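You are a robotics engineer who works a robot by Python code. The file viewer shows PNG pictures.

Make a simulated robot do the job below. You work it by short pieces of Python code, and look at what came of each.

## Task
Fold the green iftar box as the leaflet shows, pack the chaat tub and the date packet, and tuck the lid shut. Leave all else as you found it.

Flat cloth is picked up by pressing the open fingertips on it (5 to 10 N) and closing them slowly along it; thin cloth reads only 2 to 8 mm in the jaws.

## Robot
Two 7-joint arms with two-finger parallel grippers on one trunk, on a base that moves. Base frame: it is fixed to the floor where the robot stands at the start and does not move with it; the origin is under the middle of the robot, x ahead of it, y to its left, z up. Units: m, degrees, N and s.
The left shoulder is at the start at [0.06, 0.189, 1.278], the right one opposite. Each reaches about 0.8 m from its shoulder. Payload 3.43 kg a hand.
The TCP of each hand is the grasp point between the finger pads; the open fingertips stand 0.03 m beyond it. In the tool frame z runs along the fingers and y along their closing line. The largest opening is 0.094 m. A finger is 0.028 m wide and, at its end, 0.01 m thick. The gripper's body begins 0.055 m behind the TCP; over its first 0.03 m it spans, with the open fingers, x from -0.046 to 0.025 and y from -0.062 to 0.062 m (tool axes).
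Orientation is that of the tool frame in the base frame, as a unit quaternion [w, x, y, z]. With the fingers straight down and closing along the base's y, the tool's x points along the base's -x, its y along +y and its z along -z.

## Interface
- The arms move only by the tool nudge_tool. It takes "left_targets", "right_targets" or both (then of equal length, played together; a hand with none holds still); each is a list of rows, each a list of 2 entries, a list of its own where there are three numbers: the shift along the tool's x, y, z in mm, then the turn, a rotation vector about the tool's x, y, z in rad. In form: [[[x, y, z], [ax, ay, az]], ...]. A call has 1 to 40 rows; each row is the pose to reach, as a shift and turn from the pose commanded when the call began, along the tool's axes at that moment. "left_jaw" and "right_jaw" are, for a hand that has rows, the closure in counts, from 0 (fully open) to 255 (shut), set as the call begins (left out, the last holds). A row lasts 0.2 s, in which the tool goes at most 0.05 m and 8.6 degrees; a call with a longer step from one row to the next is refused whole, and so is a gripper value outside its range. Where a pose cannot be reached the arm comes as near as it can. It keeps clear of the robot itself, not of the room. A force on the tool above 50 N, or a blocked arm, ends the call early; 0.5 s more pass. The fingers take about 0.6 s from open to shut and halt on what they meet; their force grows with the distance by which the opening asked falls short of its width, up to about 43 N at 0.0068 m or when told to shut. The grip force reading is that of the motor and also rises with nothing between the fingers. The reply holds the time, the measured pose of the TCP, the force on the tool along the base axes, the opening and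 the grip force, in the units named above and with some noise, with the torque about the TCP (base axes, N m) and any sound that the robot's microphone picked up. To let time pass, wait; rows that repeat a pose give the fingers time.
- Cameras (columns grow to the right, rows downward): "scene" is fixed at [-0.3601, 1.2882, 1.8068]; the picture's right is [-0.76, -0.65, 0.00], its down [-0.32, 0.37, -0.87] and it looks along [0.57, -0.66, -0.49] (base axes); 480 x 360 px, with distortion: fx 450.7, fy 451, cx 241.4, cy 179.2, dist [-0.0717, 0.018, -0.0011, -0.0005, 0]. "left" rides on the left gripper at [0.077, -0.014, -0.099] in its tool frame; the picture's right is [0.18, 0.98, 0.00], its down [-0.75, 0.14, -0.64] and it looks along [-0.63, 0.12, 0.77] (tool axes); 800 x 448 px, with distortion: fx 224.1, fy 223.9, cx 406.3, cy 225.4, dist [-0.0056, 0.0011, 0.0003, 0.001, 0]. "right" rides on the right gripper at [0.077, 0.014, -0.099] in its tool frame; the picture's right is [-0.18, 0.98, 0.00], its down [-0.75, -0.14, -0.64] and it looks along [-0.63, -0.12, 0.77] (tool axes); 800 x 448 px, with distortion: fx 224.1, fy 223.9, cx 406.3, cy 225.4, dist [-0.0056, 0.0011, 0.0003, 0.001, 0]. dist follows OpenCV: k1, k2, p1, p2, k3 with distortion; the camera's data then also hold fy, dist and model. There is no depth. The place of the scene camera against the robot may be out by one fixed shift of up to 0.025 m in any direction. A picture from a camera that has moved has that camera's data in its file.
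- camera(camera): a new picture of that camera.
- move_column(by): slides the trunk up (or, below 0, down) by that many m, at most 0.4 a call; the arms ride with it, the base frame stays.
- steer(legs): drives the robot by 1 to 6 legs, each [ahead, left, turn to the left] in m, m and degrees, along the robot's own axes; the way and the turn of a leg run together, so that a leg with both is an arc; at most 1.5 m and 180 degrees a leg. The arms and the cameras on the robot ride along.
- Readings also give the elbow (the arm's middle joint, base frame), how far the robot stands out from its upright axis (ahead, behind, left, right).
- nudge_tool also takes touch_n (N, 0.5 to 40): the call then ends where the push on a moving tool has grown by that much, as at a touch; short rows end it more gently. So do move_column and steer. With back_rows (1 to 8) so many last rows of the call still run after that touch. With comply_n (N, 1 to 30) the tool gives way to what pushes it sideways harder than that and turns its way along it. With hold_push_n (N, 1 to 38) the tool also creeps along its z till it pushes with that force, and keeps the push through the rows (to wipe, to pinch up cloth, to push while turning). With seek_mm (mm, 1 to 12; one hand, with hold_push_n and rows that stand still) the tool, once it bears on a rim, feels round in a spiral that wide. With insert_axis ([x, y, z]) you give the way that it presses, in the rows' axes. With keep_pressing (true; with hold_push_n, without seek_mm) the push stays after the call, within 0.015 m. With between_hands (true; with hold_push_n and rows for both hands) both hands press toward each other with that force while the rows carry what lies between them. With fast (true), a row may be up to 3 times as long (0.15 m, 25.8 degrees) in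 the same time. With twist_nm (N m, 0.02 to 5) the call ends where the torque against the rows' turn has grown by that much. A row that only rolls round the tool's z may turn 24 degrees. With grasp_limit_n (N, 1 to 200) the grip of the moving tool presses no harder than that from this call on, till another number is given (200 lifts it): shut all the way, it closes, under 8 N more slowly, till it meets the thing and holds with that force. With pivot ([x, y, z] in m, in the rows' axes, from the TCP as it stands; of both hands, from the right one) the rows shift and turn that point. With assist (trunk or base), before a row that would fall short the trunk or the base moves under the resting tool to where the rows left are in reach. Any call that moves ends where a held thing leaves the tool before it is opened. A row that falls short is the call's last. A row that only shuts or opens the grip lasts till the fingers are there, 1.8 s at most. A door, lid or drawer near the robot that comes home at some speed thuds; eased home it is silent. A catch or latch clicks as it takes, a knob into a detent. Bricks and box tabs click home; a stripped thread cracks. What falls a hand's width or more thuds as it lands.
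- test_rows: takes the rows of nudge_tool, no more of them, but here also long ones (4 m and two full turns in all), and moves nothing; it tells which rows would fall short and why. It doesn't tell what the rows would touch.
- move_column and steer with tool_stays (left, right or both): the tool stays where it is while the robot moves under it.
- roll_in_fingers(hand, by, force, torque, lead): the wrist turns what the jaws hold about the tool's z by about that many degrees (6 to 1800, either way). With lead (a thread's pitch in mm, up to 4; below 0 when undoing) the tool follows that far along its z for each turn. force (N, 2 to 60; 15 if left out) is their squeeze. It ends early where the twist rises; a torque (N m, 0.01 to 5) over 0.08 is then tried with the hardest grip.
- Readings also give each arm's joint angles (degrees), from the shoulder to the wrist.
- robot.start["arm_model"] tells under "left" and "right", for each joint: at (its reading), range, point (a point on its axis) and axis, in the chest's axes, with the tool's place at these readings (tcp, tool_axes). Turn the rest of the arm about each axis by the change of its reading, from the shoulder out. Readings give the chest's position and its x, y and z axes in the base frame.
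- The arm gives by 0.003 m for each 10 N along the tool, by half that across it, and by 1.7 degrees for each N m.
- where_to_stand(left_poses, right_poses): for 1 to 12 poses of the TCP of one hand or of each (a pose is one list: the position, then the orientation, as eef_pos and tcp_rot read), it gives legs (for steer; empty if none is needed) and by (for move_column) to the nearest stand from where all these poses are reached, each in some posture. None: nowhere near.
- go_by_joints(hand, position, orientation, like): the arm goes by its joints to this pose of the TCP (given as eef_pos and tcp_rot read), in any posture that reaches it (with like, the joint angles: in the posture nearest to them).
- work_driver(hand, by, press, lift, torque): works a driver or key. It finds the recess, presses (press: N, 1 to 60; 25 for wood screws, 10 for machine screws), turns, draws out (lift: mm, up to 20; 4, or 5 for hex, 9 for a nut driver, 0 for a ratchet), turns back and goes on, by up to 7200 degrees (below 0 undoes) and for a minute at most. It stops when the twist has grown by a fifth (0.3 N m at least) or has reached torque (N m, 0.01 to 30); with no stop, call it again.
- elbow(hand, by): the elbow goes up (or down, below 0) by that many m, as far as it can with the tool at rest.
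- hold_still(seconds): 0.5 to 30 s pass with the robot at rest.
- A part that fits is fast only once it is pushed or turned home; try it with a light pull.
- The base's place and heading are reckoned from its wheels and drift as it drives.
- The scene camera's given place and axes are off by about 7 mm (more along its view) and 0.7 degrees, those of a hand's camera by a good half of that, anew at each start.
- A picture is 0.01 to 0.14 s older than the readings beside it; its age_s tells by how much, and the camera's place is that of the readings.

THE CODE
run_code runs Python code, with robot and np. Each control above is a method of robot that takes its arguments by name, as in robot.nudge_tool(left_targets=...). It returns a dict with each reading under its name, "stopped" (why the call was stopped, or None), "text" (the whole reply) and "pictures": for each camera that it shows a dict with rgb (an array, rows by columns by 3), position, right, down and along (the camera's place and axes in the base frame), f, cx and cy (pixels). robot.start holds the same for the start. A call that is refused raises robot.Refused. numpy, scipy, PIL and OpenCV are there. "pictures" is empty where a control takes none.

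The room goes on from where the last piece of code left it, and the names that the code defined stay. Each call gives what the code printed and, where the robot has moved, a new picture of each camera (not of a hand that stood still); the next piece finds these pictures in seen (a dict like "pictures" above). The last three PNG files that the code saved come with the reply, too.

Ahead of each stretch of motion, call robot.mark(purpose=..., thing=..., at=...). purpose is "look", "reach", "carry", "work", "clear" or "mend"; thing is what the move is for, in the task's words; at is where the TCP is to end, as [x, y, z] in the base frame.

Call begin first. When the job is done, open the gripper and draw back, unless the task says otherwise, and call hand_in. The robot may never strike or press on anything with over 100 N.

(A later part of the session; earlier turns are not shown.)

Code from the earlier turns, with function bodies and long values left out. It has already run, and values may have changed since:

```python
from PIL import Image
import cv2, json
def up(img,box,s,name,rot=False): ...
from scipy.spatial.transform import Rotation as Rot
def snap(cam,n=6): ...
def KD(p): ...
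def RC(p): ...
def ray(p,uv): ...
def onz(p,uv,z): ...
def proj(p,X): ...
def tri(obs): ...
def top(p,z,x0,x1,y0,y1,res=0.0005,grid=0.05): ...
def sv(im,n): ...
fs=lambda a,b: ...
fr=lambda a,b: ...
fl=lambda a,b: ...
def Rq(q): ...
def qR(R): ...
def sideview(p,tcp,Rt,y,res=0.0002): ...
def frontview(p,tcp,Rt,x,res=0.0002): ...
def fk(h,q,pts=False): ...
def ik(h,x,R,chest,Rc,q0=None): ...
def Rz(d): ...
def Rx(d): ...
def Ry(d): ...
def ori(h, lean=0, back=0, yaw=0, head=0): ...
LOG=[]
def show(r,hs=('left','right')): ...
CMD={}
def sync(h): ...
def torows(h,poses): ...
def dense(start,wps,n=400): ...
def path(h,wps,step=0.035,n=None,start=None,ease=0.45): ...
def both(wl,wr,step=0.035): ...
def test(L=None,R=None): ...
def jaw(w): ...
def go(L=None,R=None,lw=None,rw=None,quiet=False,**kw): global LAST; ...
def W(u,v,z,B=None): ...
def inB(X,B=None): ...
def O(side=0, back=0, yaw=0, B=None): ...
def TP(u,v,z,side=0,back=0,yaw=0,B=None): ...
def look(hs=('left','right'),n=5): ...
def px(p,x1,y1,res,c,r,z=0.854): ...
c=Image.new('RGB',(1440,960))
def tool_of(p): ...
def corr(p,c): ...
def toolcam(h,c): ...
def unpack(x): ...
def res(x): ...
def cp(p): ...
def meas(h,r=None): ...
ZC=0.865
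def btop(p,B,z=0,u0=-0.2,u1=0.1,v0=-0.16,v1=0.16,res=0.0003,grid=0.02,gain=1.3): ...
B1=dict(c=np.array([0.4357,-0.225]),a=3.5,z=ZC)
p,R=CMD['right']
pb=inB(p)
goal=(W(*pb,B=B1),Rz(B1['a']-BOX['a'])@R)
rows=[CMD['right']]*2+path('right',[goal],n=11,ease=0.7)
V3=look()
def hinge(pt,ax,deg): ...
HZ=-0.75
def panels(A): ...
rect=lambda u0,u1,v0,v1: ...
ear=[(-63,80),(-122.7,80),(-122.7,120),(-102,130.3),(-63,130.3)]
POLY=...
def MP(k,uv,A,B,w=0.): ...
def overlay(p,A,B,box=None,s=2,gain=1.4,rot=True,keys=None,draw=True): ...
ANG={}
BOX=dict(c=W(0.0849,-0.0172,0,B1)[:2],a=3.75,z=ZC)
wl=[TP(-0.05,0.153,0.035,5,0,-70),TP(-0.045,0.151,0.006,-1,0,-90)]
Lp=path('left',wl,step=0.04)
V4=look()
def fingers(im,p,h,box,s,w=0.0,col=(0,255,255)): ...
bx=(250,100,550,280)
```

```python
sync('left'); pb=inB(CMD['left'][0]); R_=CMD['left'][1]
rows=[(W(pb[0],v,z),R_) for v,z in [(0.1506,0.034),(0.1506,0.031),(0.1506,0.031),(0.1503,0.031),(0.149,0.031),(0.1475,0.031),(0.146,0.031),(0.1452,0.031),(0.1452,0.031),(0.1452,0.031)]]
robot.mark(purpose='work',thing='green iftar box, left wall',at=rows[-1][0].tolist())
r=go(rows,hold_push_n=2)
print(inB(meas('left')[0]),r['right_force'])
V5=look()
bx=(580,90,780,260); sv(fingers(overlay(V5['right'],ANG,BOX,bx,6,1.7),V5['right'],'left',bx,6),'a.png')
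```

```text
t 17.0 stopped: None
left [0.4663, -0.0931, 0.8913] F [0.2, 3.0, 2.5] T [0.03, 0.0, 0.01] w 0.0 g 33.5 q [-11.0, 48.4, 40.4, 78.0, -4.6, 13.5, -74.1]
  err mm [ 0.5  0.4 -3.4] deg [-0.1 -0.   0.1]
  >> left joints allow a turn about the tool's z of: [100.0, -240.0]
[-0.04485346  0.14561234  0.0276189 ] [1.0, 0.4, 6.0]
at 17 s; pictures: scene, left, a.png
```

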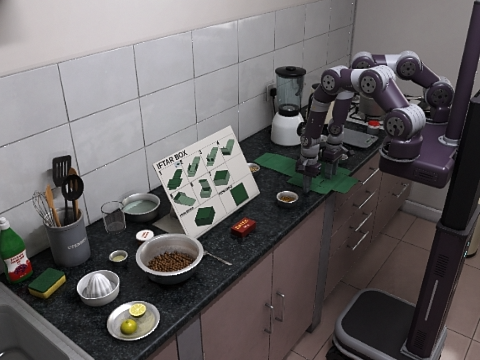

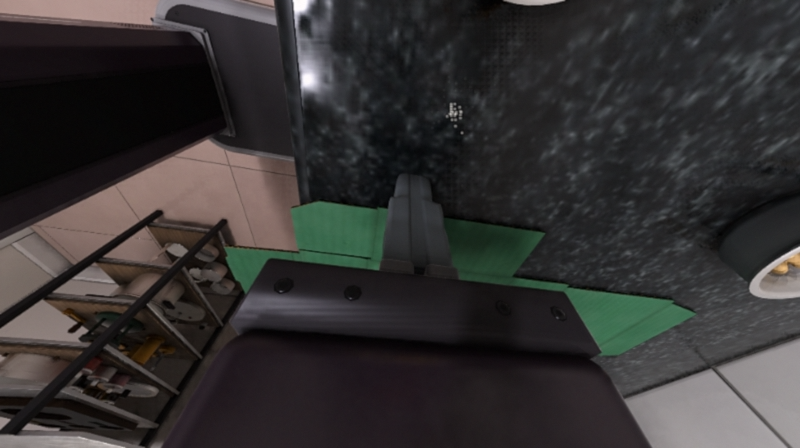

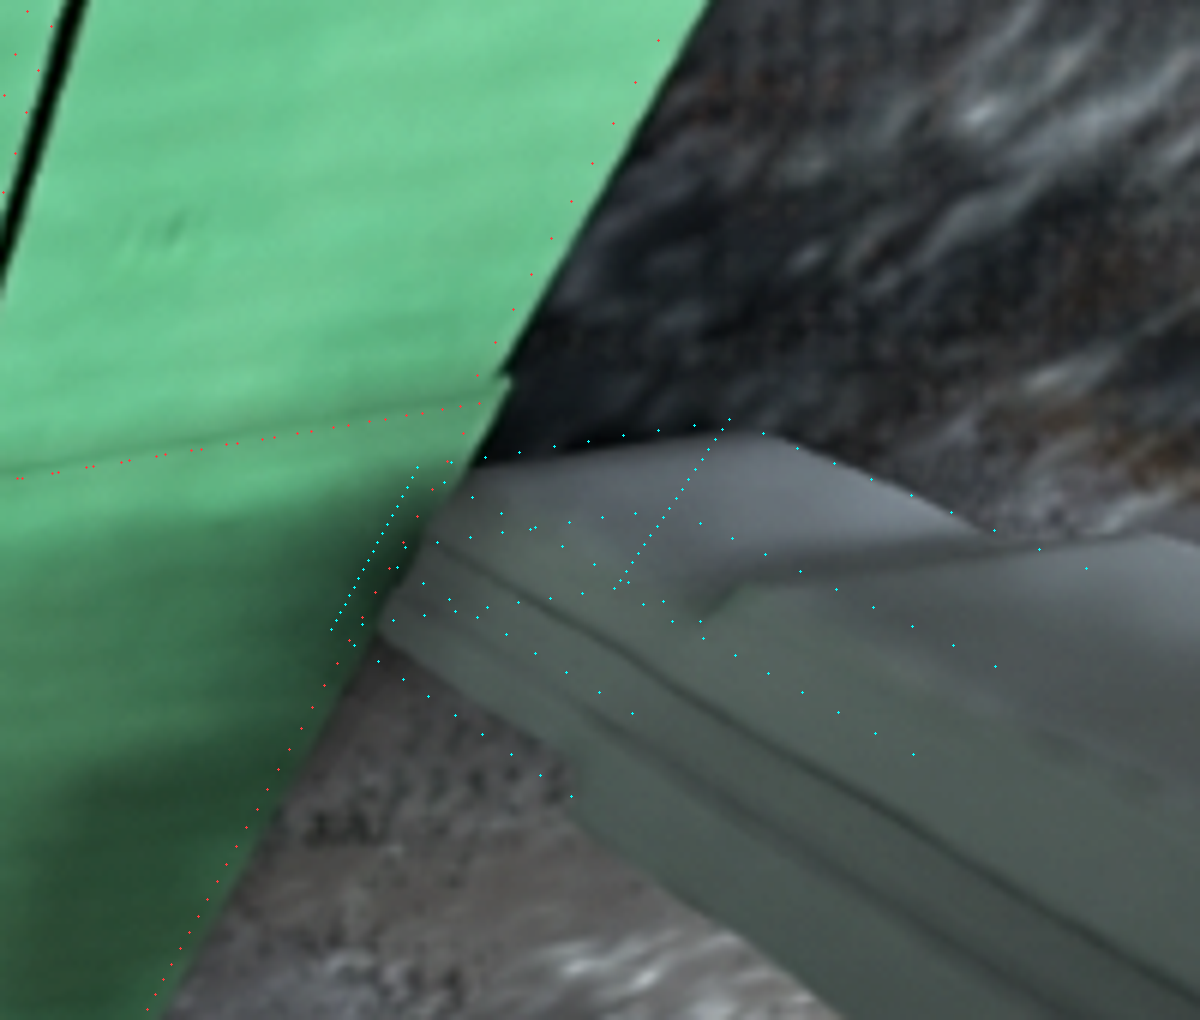

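```python
sync('left'); pb0=inB(CMD['left'][0]); R_=CMD['left'][1]; Lw=0.0555
def arcL(th,d): return (W(pb0[0],pb0[1]-Lw*(1-np.cos(np.radians(th)))-d,pb0[2]+Lw*np.sin(np.radians(th))+0.0005),R_)
rows=[(W(pb0[0],pb0[1]-0.0006,pb0[2]+0.0002),R_)]+[arcL(th,0.0007+0.0006*th/25) for th in (1,3,6,9,13,17,21,24,25,25)]
robot.mark(purpose='work',thing='green iftar box, left wall',at=rows[-1][0].tolist())
r=go(rows)
print(inB(meas('left')[0]),r['right_force'])
V6=look()
ANG['L']=25
bx=(500,0,800,300); sv(overlay(V6['right'],ANG,BOX,bx,3.5,1.5),'a.png')
```

```text
t 19.3 stopped: None
left [0.4668, -0.1005, 0.9128] F [-0.3, 0.5, -0.3] T [0.01, 0.01, 0.0] w 0.0 g 33.1 q [-12.0, 44.4, 40.2, 80.8, -3.9, 15.0, -73.8]
  err mm [-0.  -1.5 -1.8] deg [-0.   0.  -0.1]
  >> left joints allow a turn about the tool's z of: [100.0, -240.0]
[-0.04498671  0.13762734  0.04973592] [1.0, 0.7, 6.0]
at 19 s; pictures: scene, left, a.png
```

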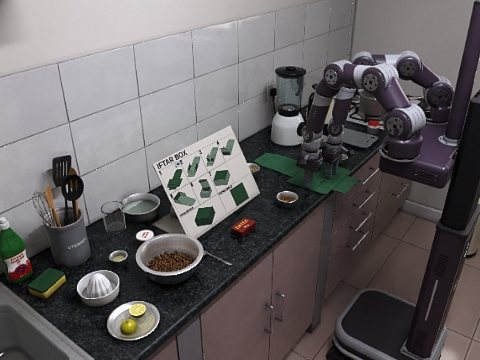

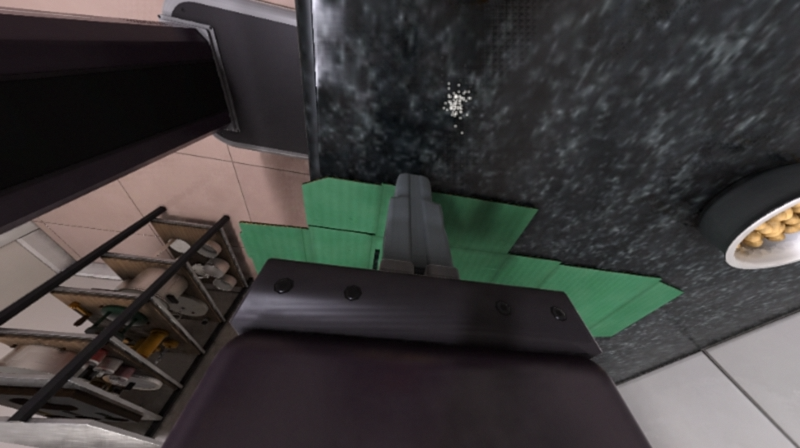

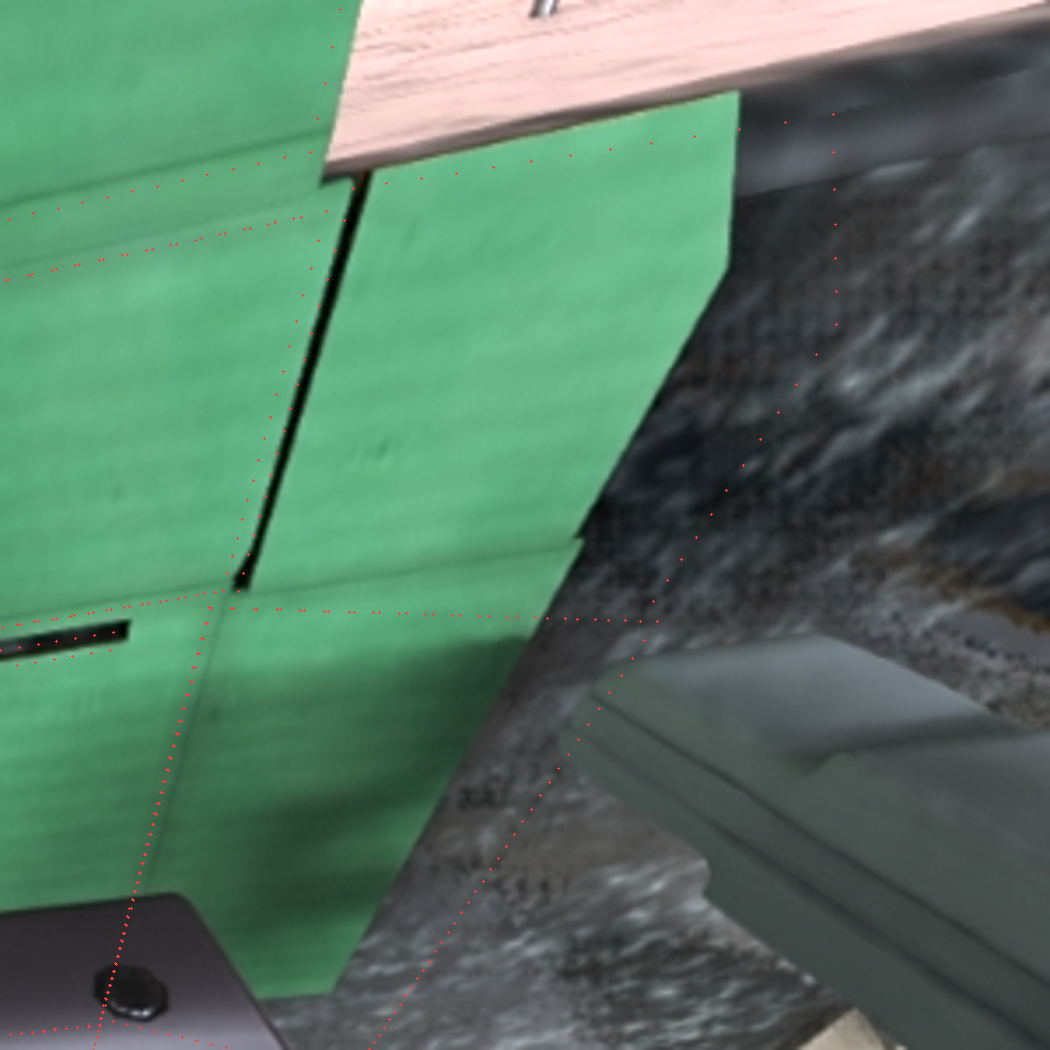

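```python
ANG['L']=0
def shift(a,b,box):
    A=cv2.cvtColor(a['rgb'],cv2.COLOR_RGB2GRAY).astype(np.float32)[box[1]:box[3],box[0]:box[2]]; B_=cv2.cvtColor(b['rgb'],cv2.COLOR_RGB2GRAY).astype(np.float32)[box[1]:box[3],box[0]:box[2]]
    M=np.eye(2,3,dtype=np.float32); cc,M=cv2.findTransformECC(A,B_,M,cv2.MOTION_TRANSLATION); return M[:,2].round(2),round(cc,3)
for nm,box in dict(slot=(470,165,590,200),earL=(680,15,720,60),earR=(210,115,300,170),bowl=(140,235,250,305),wallc=(570,265,610,290)).items():
    print(nm,[shift(V3['right'],v['right'],box) for v in (V4,V5,V6)])
print([v['right']['position'] for v in (V3,V4,V5,V6)])
for l in LOG[-3:]: print(l['text'])
c=Image.new('RGB',(1440,720))
for i,v in enumerate((V4,V5)):
    c.paste(Image.fromarray(np.clip(v['right']['rgb']*2.0,0,255).astype(np.uint8)).crop((630,150,690,210)).resize((720,720),Image.BICUBIC),(i*720,0))
c.save('a.png')
```

```text
slot [(array([-0.28,  0.13], dtype=float32), 0.953), (array([-0.35,  0.15], dtype=float32), 0.912), (array([-0.21,  0.15], dtype=float32), 0.959)]
earL [(array([-0.36,  1.51], dtype=float32), 0.96), (array([-0.31,  1.58], dtype=float32), 0.96), (array([1.52, 1.53], dtype=float32), 0.977)]
earR [(array([0.39, 0.84], dtype=float32), 0.954), (array([0.38, 0.82], dtype=float32), 0.951), (array([0.48, 0.9 ], dtype=float32), 0.937)]
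bowl [(array([0.45, 0.94], dtype=float32), 0.998), (array([0.51, 0.96], dtype=float32), 0.998), (array([0.73, 1.01], dtype=float32), 0.998)]
Traceback (most recent call last):
  File "code21", line 7, in <module>
    print(nm,[shift(V3['right'],v['right'],box) for v in (V4,V5,V6)])
              ~~~~~^^^^^^^^^^^^^^^^^^^^^^^^^^^^
  File "code21", line 5, in shift
    M=np.eye(2,3,dtype=np.float32); cc,M=cv2.findTransformECC(A,B_,M,cv2.MOTION_TRANSLATION); return M[:,2].round(2),round(cc,3)
                                         ~~~~~~~~~~~~~~~~~~~~^^^^^^^^^^^^^^^^^^^^^^^^^^^^^^^
cv2.error: OpenCV(4.12.0) /io/opencv/modules/video/src/ecc.cpp:589: error: (-7:Iterations do not converge) The algorithm stopped before its convergence. The correlation is going to be minimized. Images may be uncorrelated or non-overlapped in function 'findTransformECC'
at 19 s; pictures: none, as the robot has not moved
```

```python
print([v['right']['position'] for v in (V3,V4,V5,V6)])
for l in LOG[-3:]: print([x for x in l['text'].split('\n') if 'force' in x or 'torque' in x or not x.startswith(('left','right','chest','trunk','stands','robot','clock'))])
c=Image.new('RGB',(1440,720))
for i,v in enumerate((V4,V5)):
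    c.paste(Image.fromarray(np.clip(v['right']['rgb']*2.0,0,255).astype(np.uint8)).crop((630,150,690,210)).resize((720,720),Image.BICUBIC),(i*720,0))
c.save('a.png')
g=lambda v:v['right']['rgb'][:,:,1].astype(float)
d=np.dstack([g(V5),g(V6),g(V6)]); up(np.clip(d*1.6,0,255).astype(np.uint8),(420,0,800,300),3.5,'b.png')
```

```text
[array([ 0.3765, -0.2552,  0.9942]), array([ 0.3755, -0.2532,  0.9932]), array([ 0.3755, -0.2532,  0.9932]), array([ 0.3755, -0.2534,  0.9933])]
['left_force: [0.5, -0.3, -0.5]', 'left_wrist_torque: [-0.04, -0.01, 0.01]', 'left_grip_force: 33.1', 'right_force: [0.3, 1.5, 5.9]', 'right_wrist_torque: [0.03, -0.06, -0.07]', 'right_grip_force: 0.0']
['left_force: [0.2, 3.0, 2.5]', 'left_mean force: [-0.12, 2.41, 2.72]', 'left_wrist_torque: [0.03, 0.0, 0.01]', 'left_grip_force: 33.5', 'right_force: [1.0, 0.4, 6.0]', 'right_mean force: [1.45, 0.11, 6.29]', 'right_wrist_torque: [0.05, -0.05, -0.05]', 'right_grip_force: 0.0']
['left_force: [-0.3, 0.5, -0.3]', 'left_wrist_torque: [0.01, 0.01, 0.0]', 'left_grip_force: 33.1', 'right_force: [1.0, 0.7, 6.0]', 'right_wrist_torque: [0.0, -0.1, -0.02]', 'right_grip_force: 0.1']
at 19 s; pictures: a.png, b.png
```

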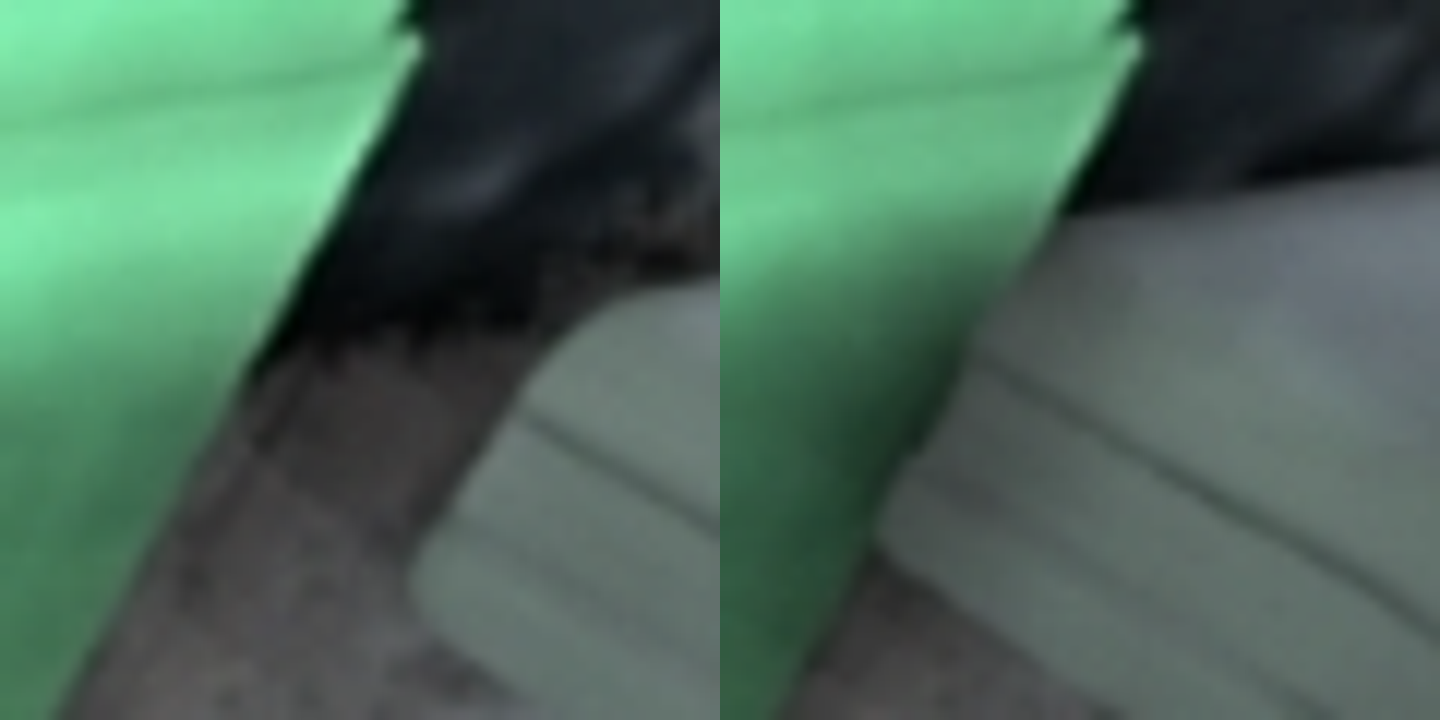

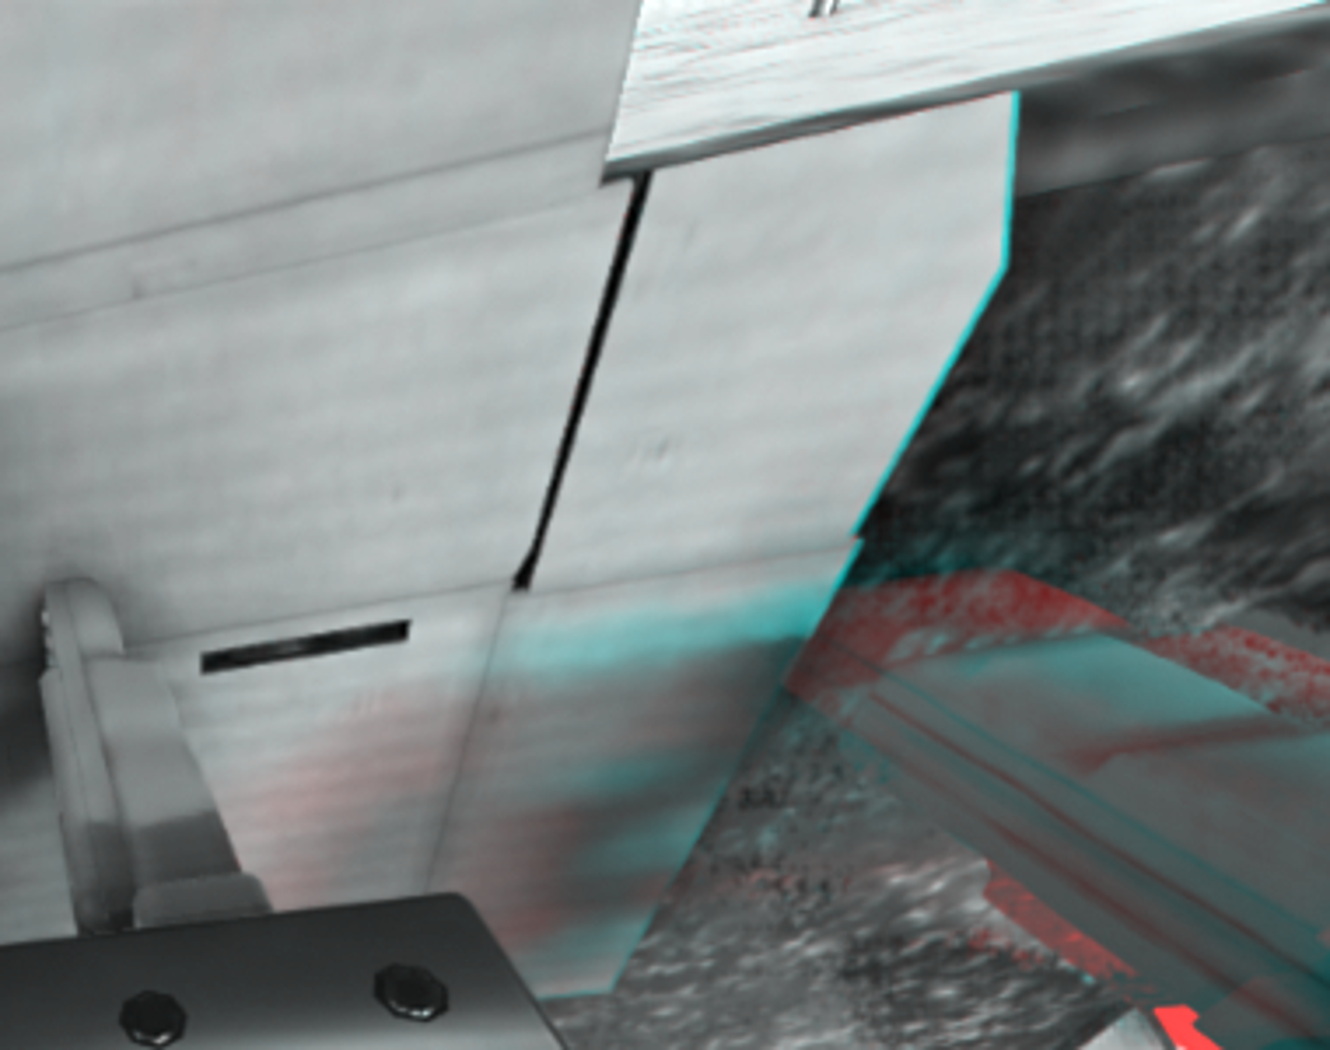

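```python
sync('left'); R_=O(-0.7,0,-90); u=-0.045
rows=[(W(u,v,z),R_) for v,z in [(0.144,0.047),(0.149,0.040),(0.150,0.033),(0.150,0.0295),(0.1495,0.0285),(0.1475,0.0285),(0.145,0.0285),(0.1432,0.0285),(0.1432,0.0285),(0.1432,0.0285)]]
robot.mark(purpose='mend',thing='green iftar box, left wall',at=rows[-1][0].tolist())
r=go(rows[:3],quiet=True)
r=go(rows[3:],hold_push_n=2)
print([x for x in r['text'].split('\n') if 'mean' in x]); print(inB(meas('left')[0]))
V7=look()
bx=(580,90,780,260); sv(overlay(V7['right'],ANG,BOX,bx,6,1.7),'a.png')
```

```text
t 21.9 stopped: None
left [0.4665, -0.0935, 0.8904] F [-0.2, 4.9, 2.6] T [0.1, 0.06, -0.01] w 0.0 g 33.6 q [-11.1, 48.2, 40.6, 78.2, -4.8, 12.9, -74.3]
  err mm [-0.1  2.2 -0.7] deg [ 0.2 -0.2 -0.3]
  >> left joints allow a turn about the tool's z of: [100.0, -240.0]
['left_mean force: [-0.16, 5.56, 2.81]', 'right_mean force: [1.32, -1.35, 6.54]']
[-0.04496792  0.14537377  0.02780136]
at 22 s; pictures: scene, left, a.png
```

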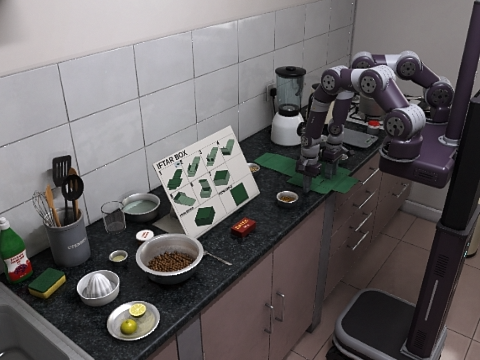

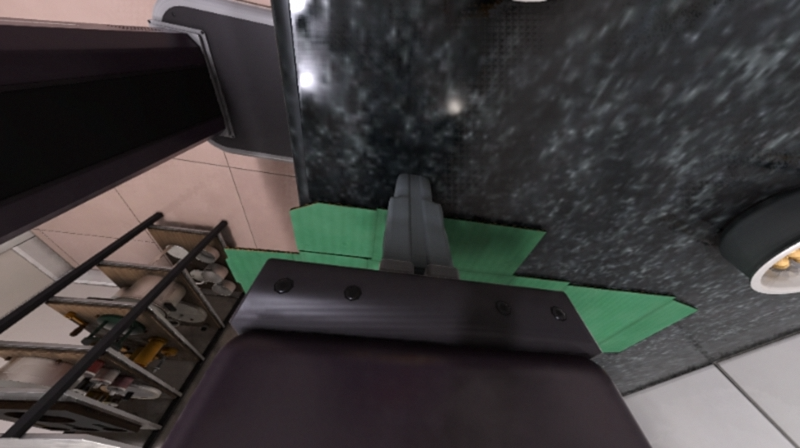

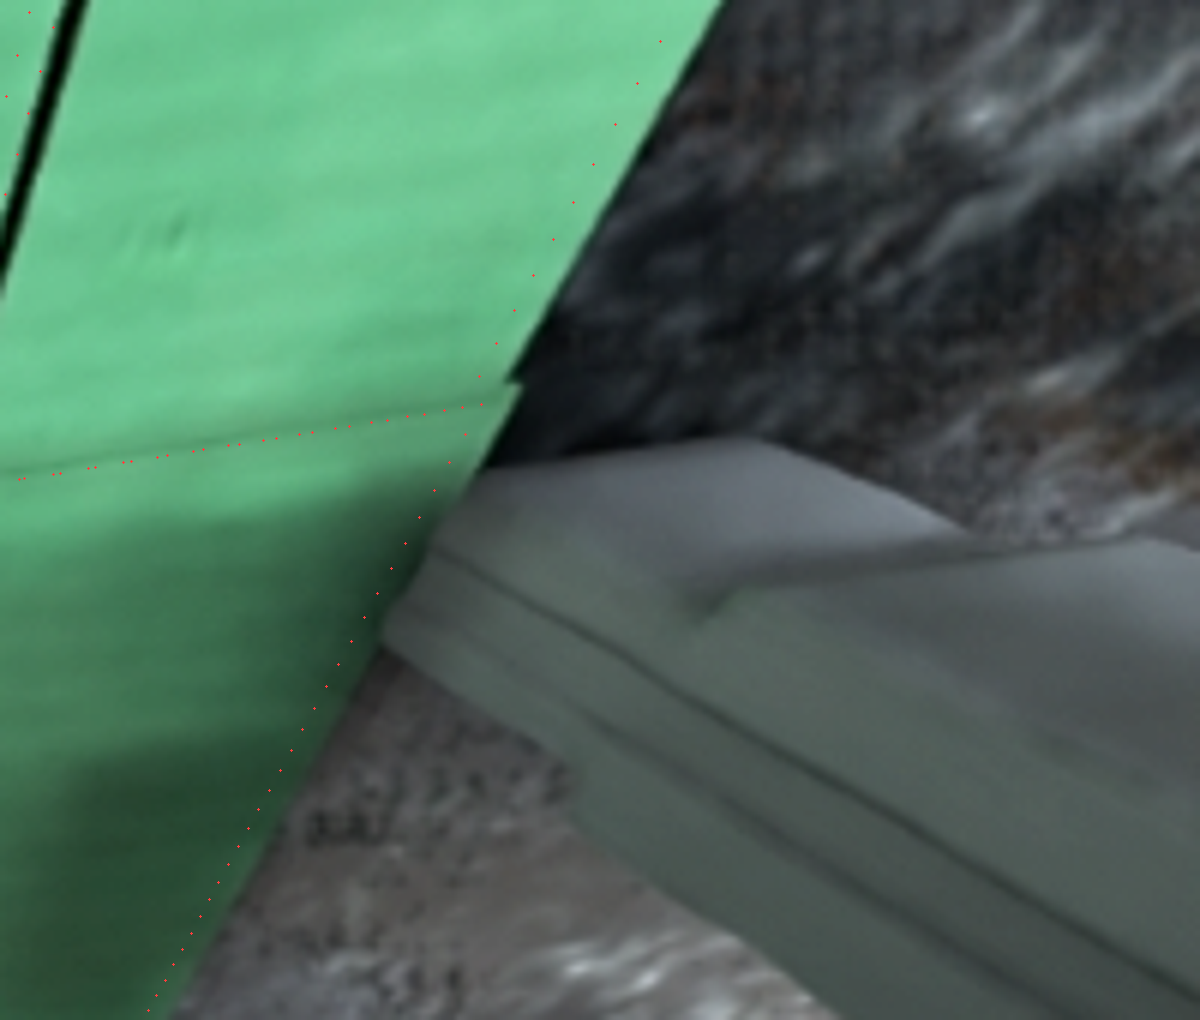

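```python
sync('left'); pb0=inB(CMD['left'][0]); R_=CMD['left'][1]
rows=[arcL(th,0.0005+0.00007*th) for th in (3,9,17,26,35,42,45,45,45)]
robot.mark(purpose='work',thing='green iftar box, left wall',at=rows[-1][0].tolist())
r=go(rows)
print([x for x in r['text'].split('\n') if 'mean' in x]); print(inB(meas('left')[0]))
V8=look()
ANG['L']=45
bx=(450,0,800,300); sv(overlay(V8['right'],ANG,BOX,bx,3.5,1.5),'a.png')
```

```text
t 23.8 stopped: None
left [0.4687, -0.1144, 0.9286] F [-0.9, 0.1, 0.2] T [0.03, -0.01, -0.01] w 0.0 g 33.1 q [-14.0, 42.1, 39.6, 82.0, -3.3, 16.2, -72.8]
  err mm [ 0.9 -0.9 -3.3] deg [-0.1 -0.1  0.2]
  >> left joints allow a turn about the tool's z of: [100.0, -240.0]
['left_mean force: [0.61, -0.05, 0.3]', 'right_mean force: [0.39, -1.62, 7.07]']
[-0.04411109  0.12446888  0.06424067]
at 24 s; pictures: scene, left, a.png
```

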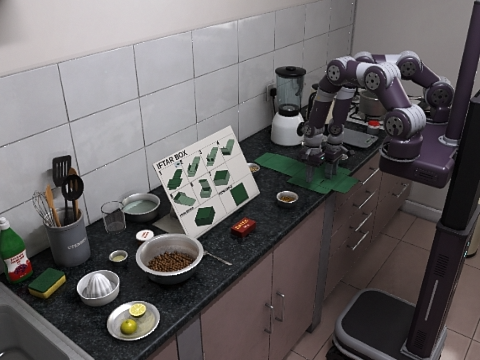

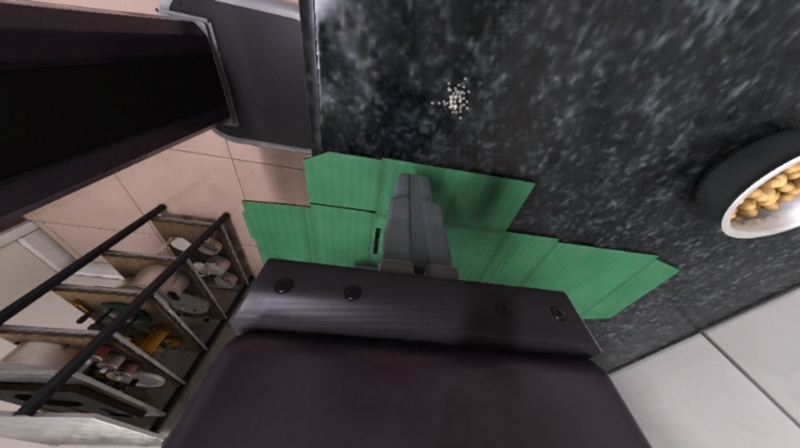

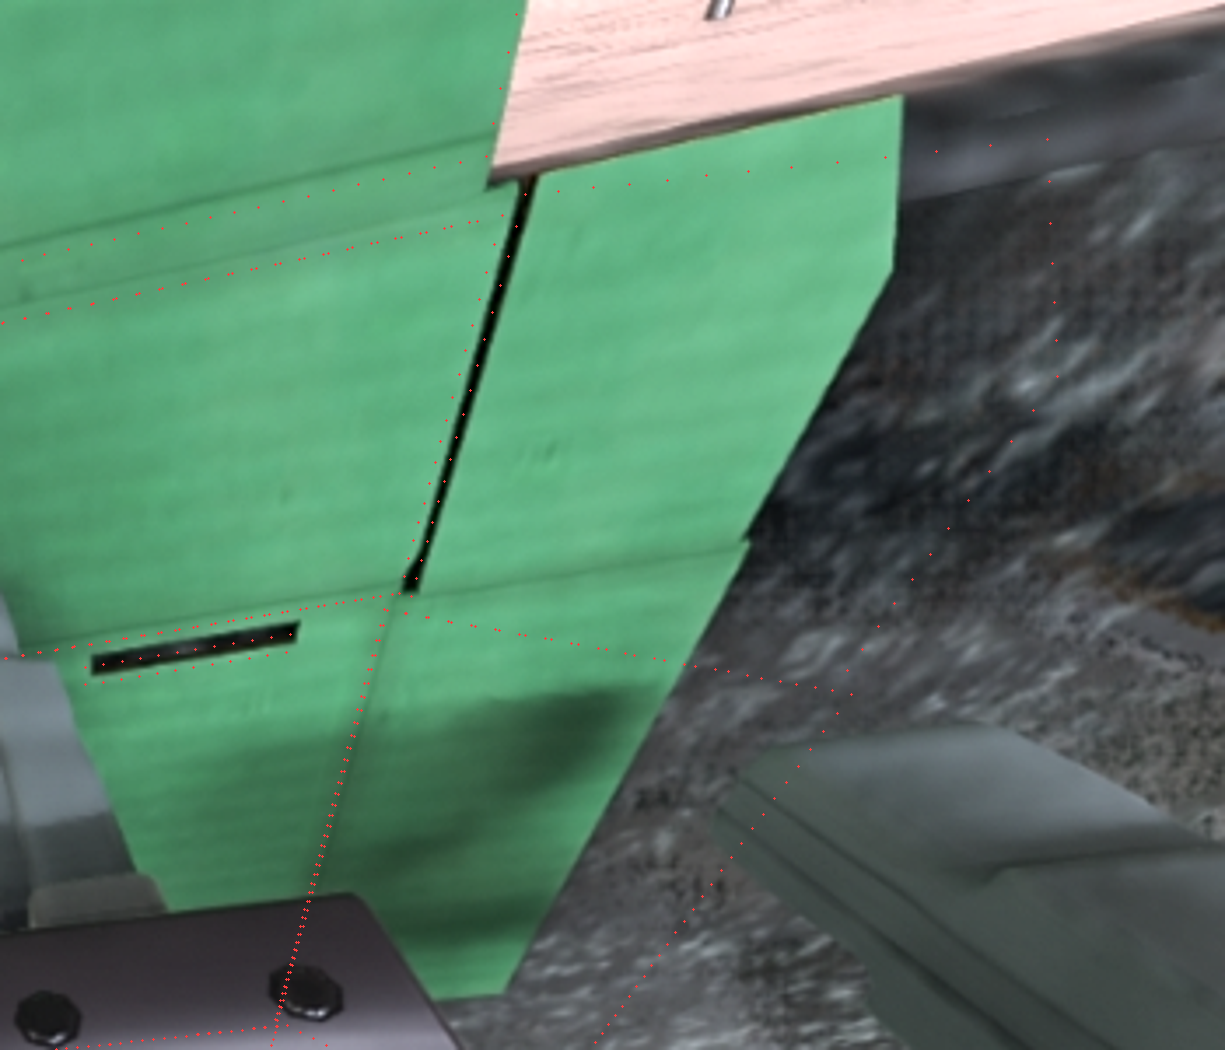

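```python
ANG['L']=0
sync('left');sync('right')
wl=[TP(0.055,0.107,0.02,0,0,-90),TP(0.080,0.105,0.004,0,0,-90)]
wr=[TP(-0.06,-0.028,0.014),TP(0.06,-0.095,0.018),TP(0.083,-0.10,0.004)]
Lp,Rp=both(wl,wr,0.04); print(len(Lp)); test(Lp,Rp)
robot.mark(purpose='mend',thing='green iftar box',at=wr[-1][0].tolist())
r=go(Lp,Rp,rw=0.0)
V9=look()
print(inB(meas('left')[0]),inB(meas('right')[0]))
bx=(200,50,650,300)
sv(np.vstack([fingers(overlay(V9['right'],ANG,BOX,bx,2.5,1.5),V9['right'],'right',bx,2.5),fingers(overlay(V9['left'],ANG,BOX,bx,2.5,1.5),V9['left'],'left',bx,2.5)]),'a.png')
```

```text
6
every row is in reach
t 26.1 stopped: None
left [0.5948, -0.127, 0.8965] F [0.2, -0.3, 0.6] T [0.01, 0.0, 0.01] w 0.0 g 33.4 q [-12.5, 70.2, 21.0, 50.5, -0.2, 38.3, -77.3]
right [0.6122, -0.3319, 0.8955] F [0.7, -0.5, 0.9] T [-0.02, 0.01, 0.03] w 0.0002 g 33.1 q [-7.3, 73.4, 11.5, 59.3, 0.0, 35.6, 7.1]
  err mm [ 1.3 -1.3 -1.9] deg [ 0.1  0.1 -0.1]
  err mm [ 1.1 -1.2 -1.4] deg [-0.  -0.  -0.1]
  >> left joints allow a turn about the tool's z of: [90.0, -250.0]
  >> right joints allow a turn about the tool's z of: [160.0, -180.0]
[0.08118357 0.10364606 0.03209362] [ 0.08401672 -0.10124666  0.03261661]
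at 26 s; pictures: scene, right, left, a.png
```

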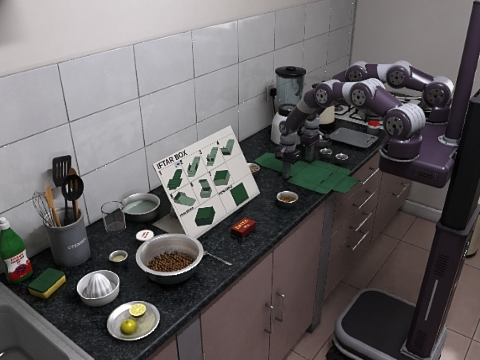

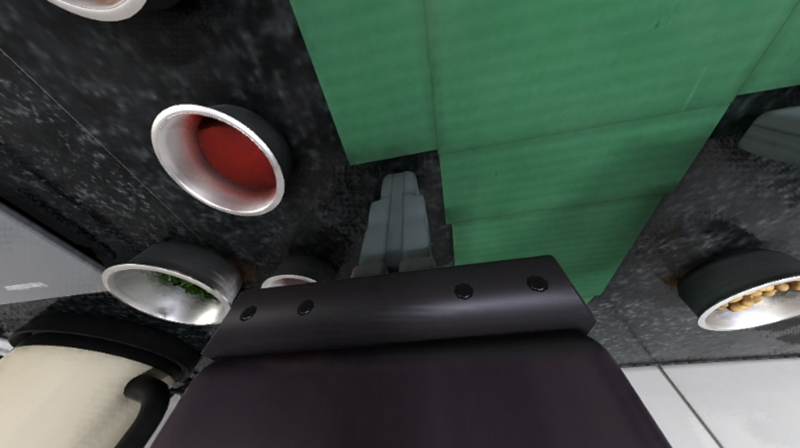

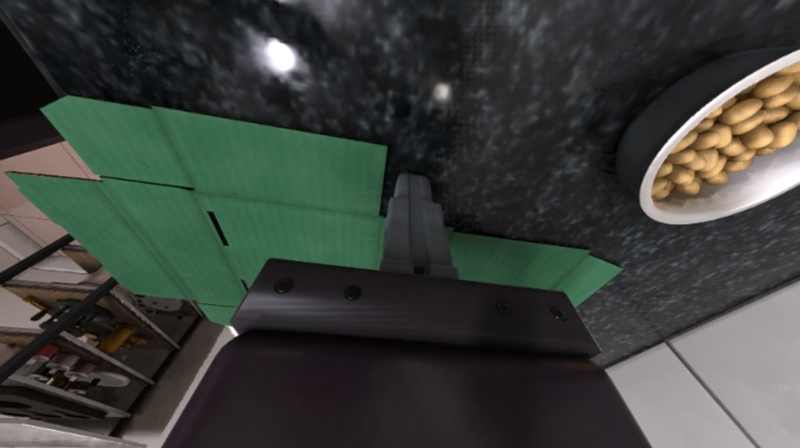

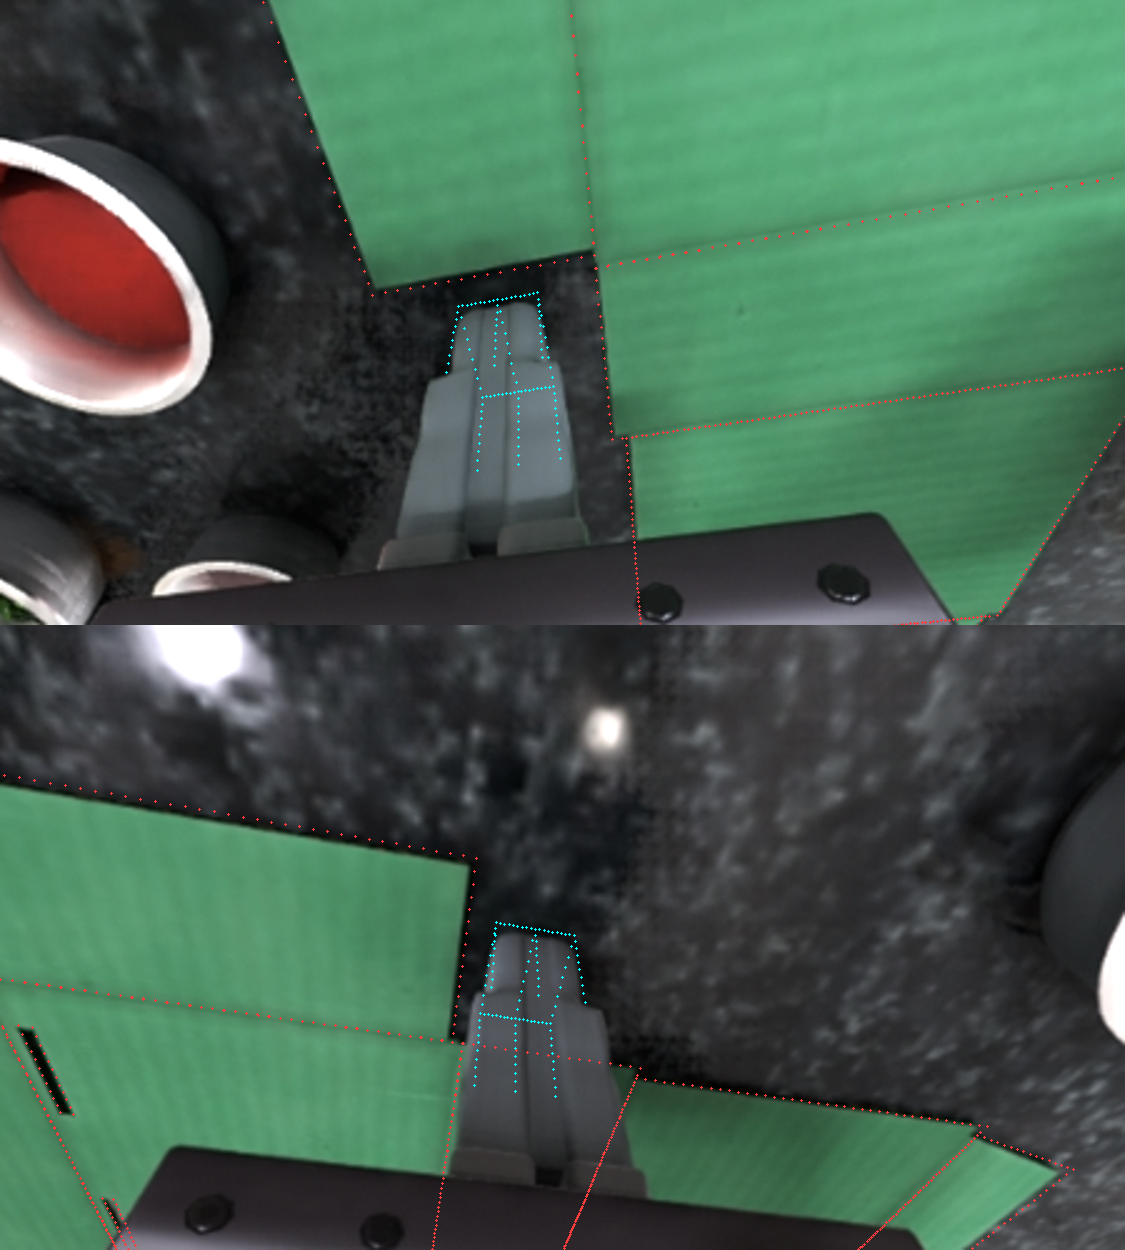

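```python
sync('left');sync('right')
Rb=Rz(BOX['a'])
def pullrows(h):
    p,R=CMD[h]; p1=p+[0,0,-0.0035]
    return [(p+[0,0,-0.002],R),(p1,R),(p1,R)]+path(h,[(p1+Rb@[-0.0955,0.008,0],R)],n=10,start=(p1,R),ease=0.8)
Lp,Rp=pullrows('left'),pullrows('right')
robot.mark(purpose='work',thing='green iftar box',at=Rp[-1][0].tolist())
r=go(Lp,Rp,hold_push_n=1.5)
V10=look()
BOX=dict(c=W(-0.0885,0.007,0)[:2],a=3.75,z=ZC)
print(inB(meas('left')[0]),inB(meas('right')[0]))
sv(btop(V10['left'],BOX),'a.png'); sv(btop(V10['right'],BOX,u0=-0.06,u1=0.16),'b.png')
```

```text
t 29.2 stopped: None
left [0.4976, -0.1256, 0.8917] F [-0.3, 0.6, -0.1] T [0.0, -0.02, -0.01] w 0.0 g 32.8 q [-14.4, 53.0, 36.1, 71.7, -0.5, 19.1, -75.1]
right [0.5151, -0.3309, 0.8906] F [0.4, 0.1, 2.2] T [-0.02, -0.06, 0.01] w 0.0002 g 33.0 q [-10.0, 58.4, 24.5, 80.9, -0.1, 16.1, 10.0]
  err mm [-1.1  0.1 -2. ] deg [ 0.  -0.  -0.1]
  err mm [-0.5  0.2 -1.5] deg [-0.   0.  -0.1]
  >> left joints allow a turn about the tool's z of: [90.0, -240.0]
  >> right joints allow a turn about the tool's z of: [160.0, -180.0]
[0.07308865 0.10486509 0.02658235] [ 0.07652569 -0.10001474  0.02761308]
at 29 s; pictures: scene, right, left, a.png, b.png
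```

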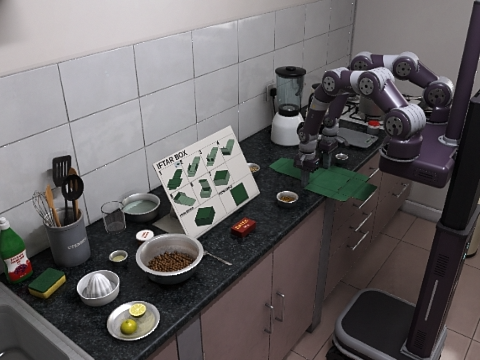

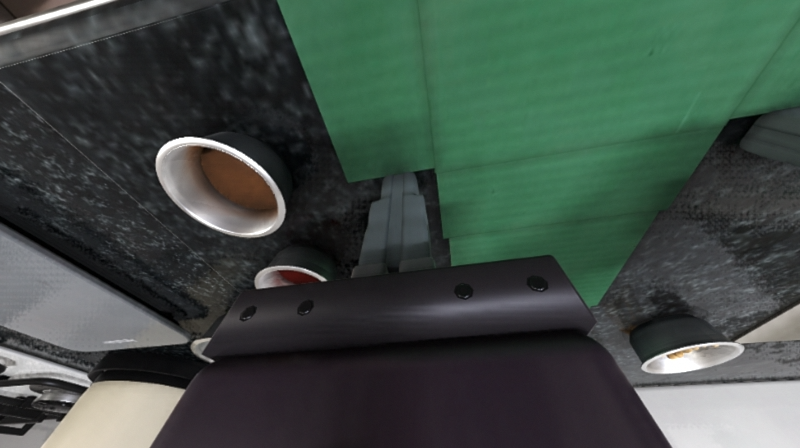

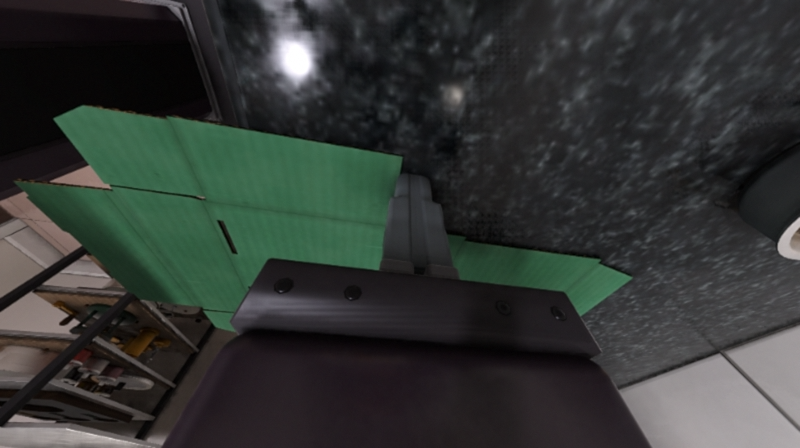

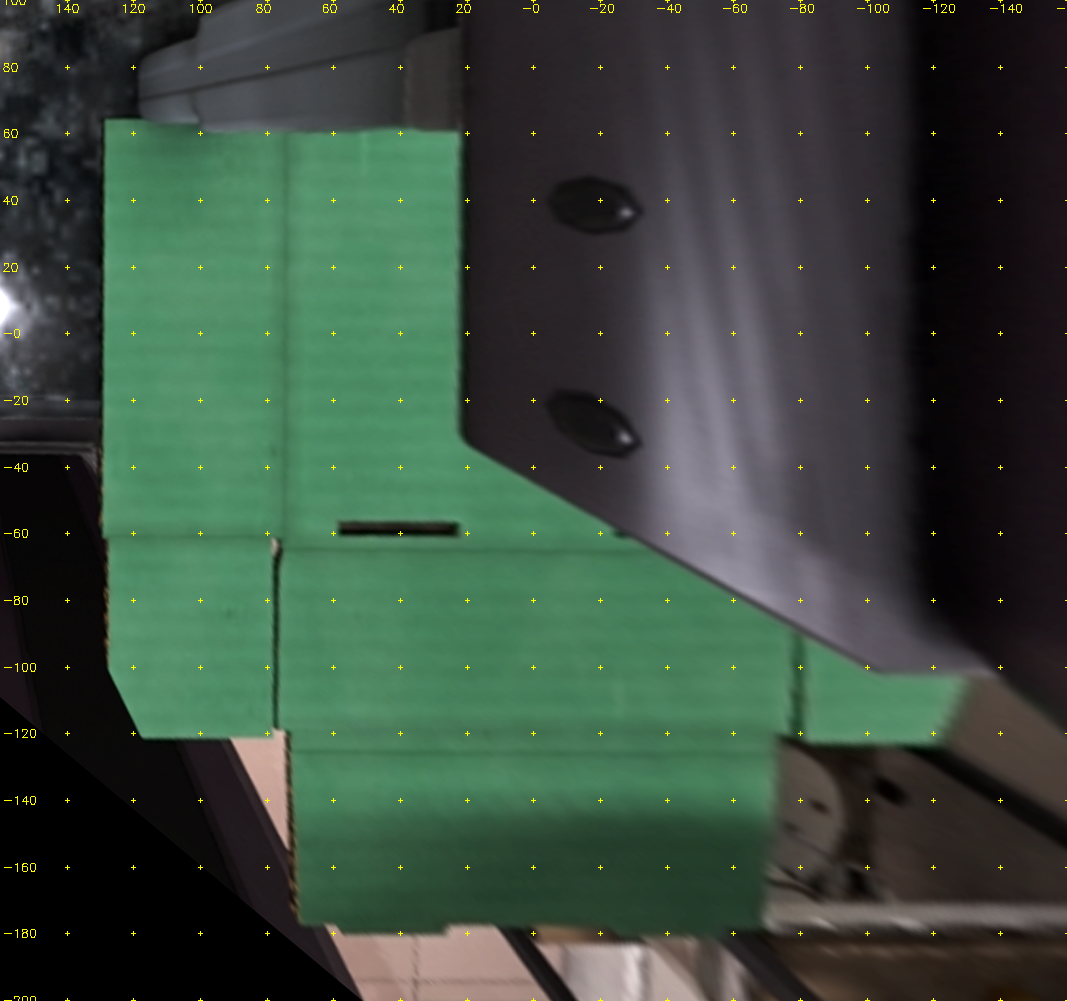

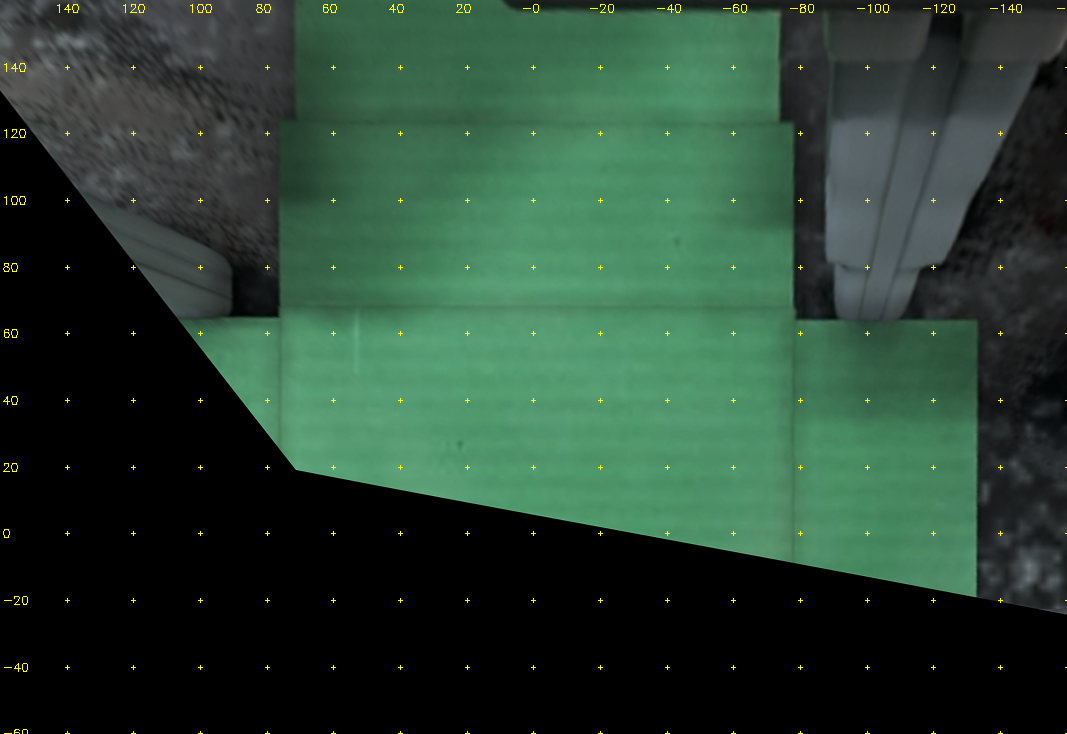

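```python
BOX=dict(c=W(0.0003,-0.001,0)[:2],a=3.65,z=ZC); ANG={}
sync('left');sync('right')
def wallpose(sg,th,lam,yaw,hw,u=-0.058,s0=20,s1=13,out=0):
    t=np.radians(th); l=np.radians(lam); sw=90-lam
    if th<=sw:
        E=np.array([76.5+55.5*np.cos(t)+0.75*np.sin(t),-0.75+55.5*np.sin(t)-0.75*np.cos(t)]); s=s0+(s1-s0)*th/sw
        Cc=E-s*np.array([np.sin(l),np.cos(l)])
    else:
        r_=55.5-s1; Cc=np.array([76.5+r_*np.cos(t)+0.75*np.sin(t),-0.75+r_*np.sin(t)-0.75*np.cos(t)])
    c=(Cc+(hw+out)*np.array([np.cos(l),-np.sin(l)]))/1000
    return TP(u,sg*c[0],c[1],sg*lam,0,yaw)
wl=[TP(0.072,0.110,0.010,1,0,-90),TP(0.01,0.150,0.022,14,0,-90),TP(-0.056,0.152,0.010,24,0,-90),wallpose(1,0,25,-90,13.2,out=5)]
wr=[TP(0.078,-0.097,0.010),TP(0.035,-0.045,0.014),TP(0.022,-0.037,0.003)]
Lp,Rp=both(wl,wr,0.03); print(len(Lp)); test(Lp,Rp)
sweep=[wallpose(1,th,25,-90,13.2) for th in (0,5,13,23,35,48,61,74,87,99,109,116,120)]
test(Lp+sweep,Rp+[Rp[-1]]*len(sweep))
print([ (inB(p)*1000).round(0).tolist() for p,R in Lp])
```

```text
9
every row is in reach
every row is in reach
[[72.0, 111.0, 41.0], [61.0, 125.0, 46.0], [42.0, 142.0, 49.0], [18.0, 155.0, 51.0], [-11.0, 160.0, 50.0], [-38.0, 163.0, 46.0], [-56.0, 164.0, 36.0], [-58.0, 158.0, 15.0], [-58.0, 153.0, -0.0]]
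at 29 s; pictures: scene
```

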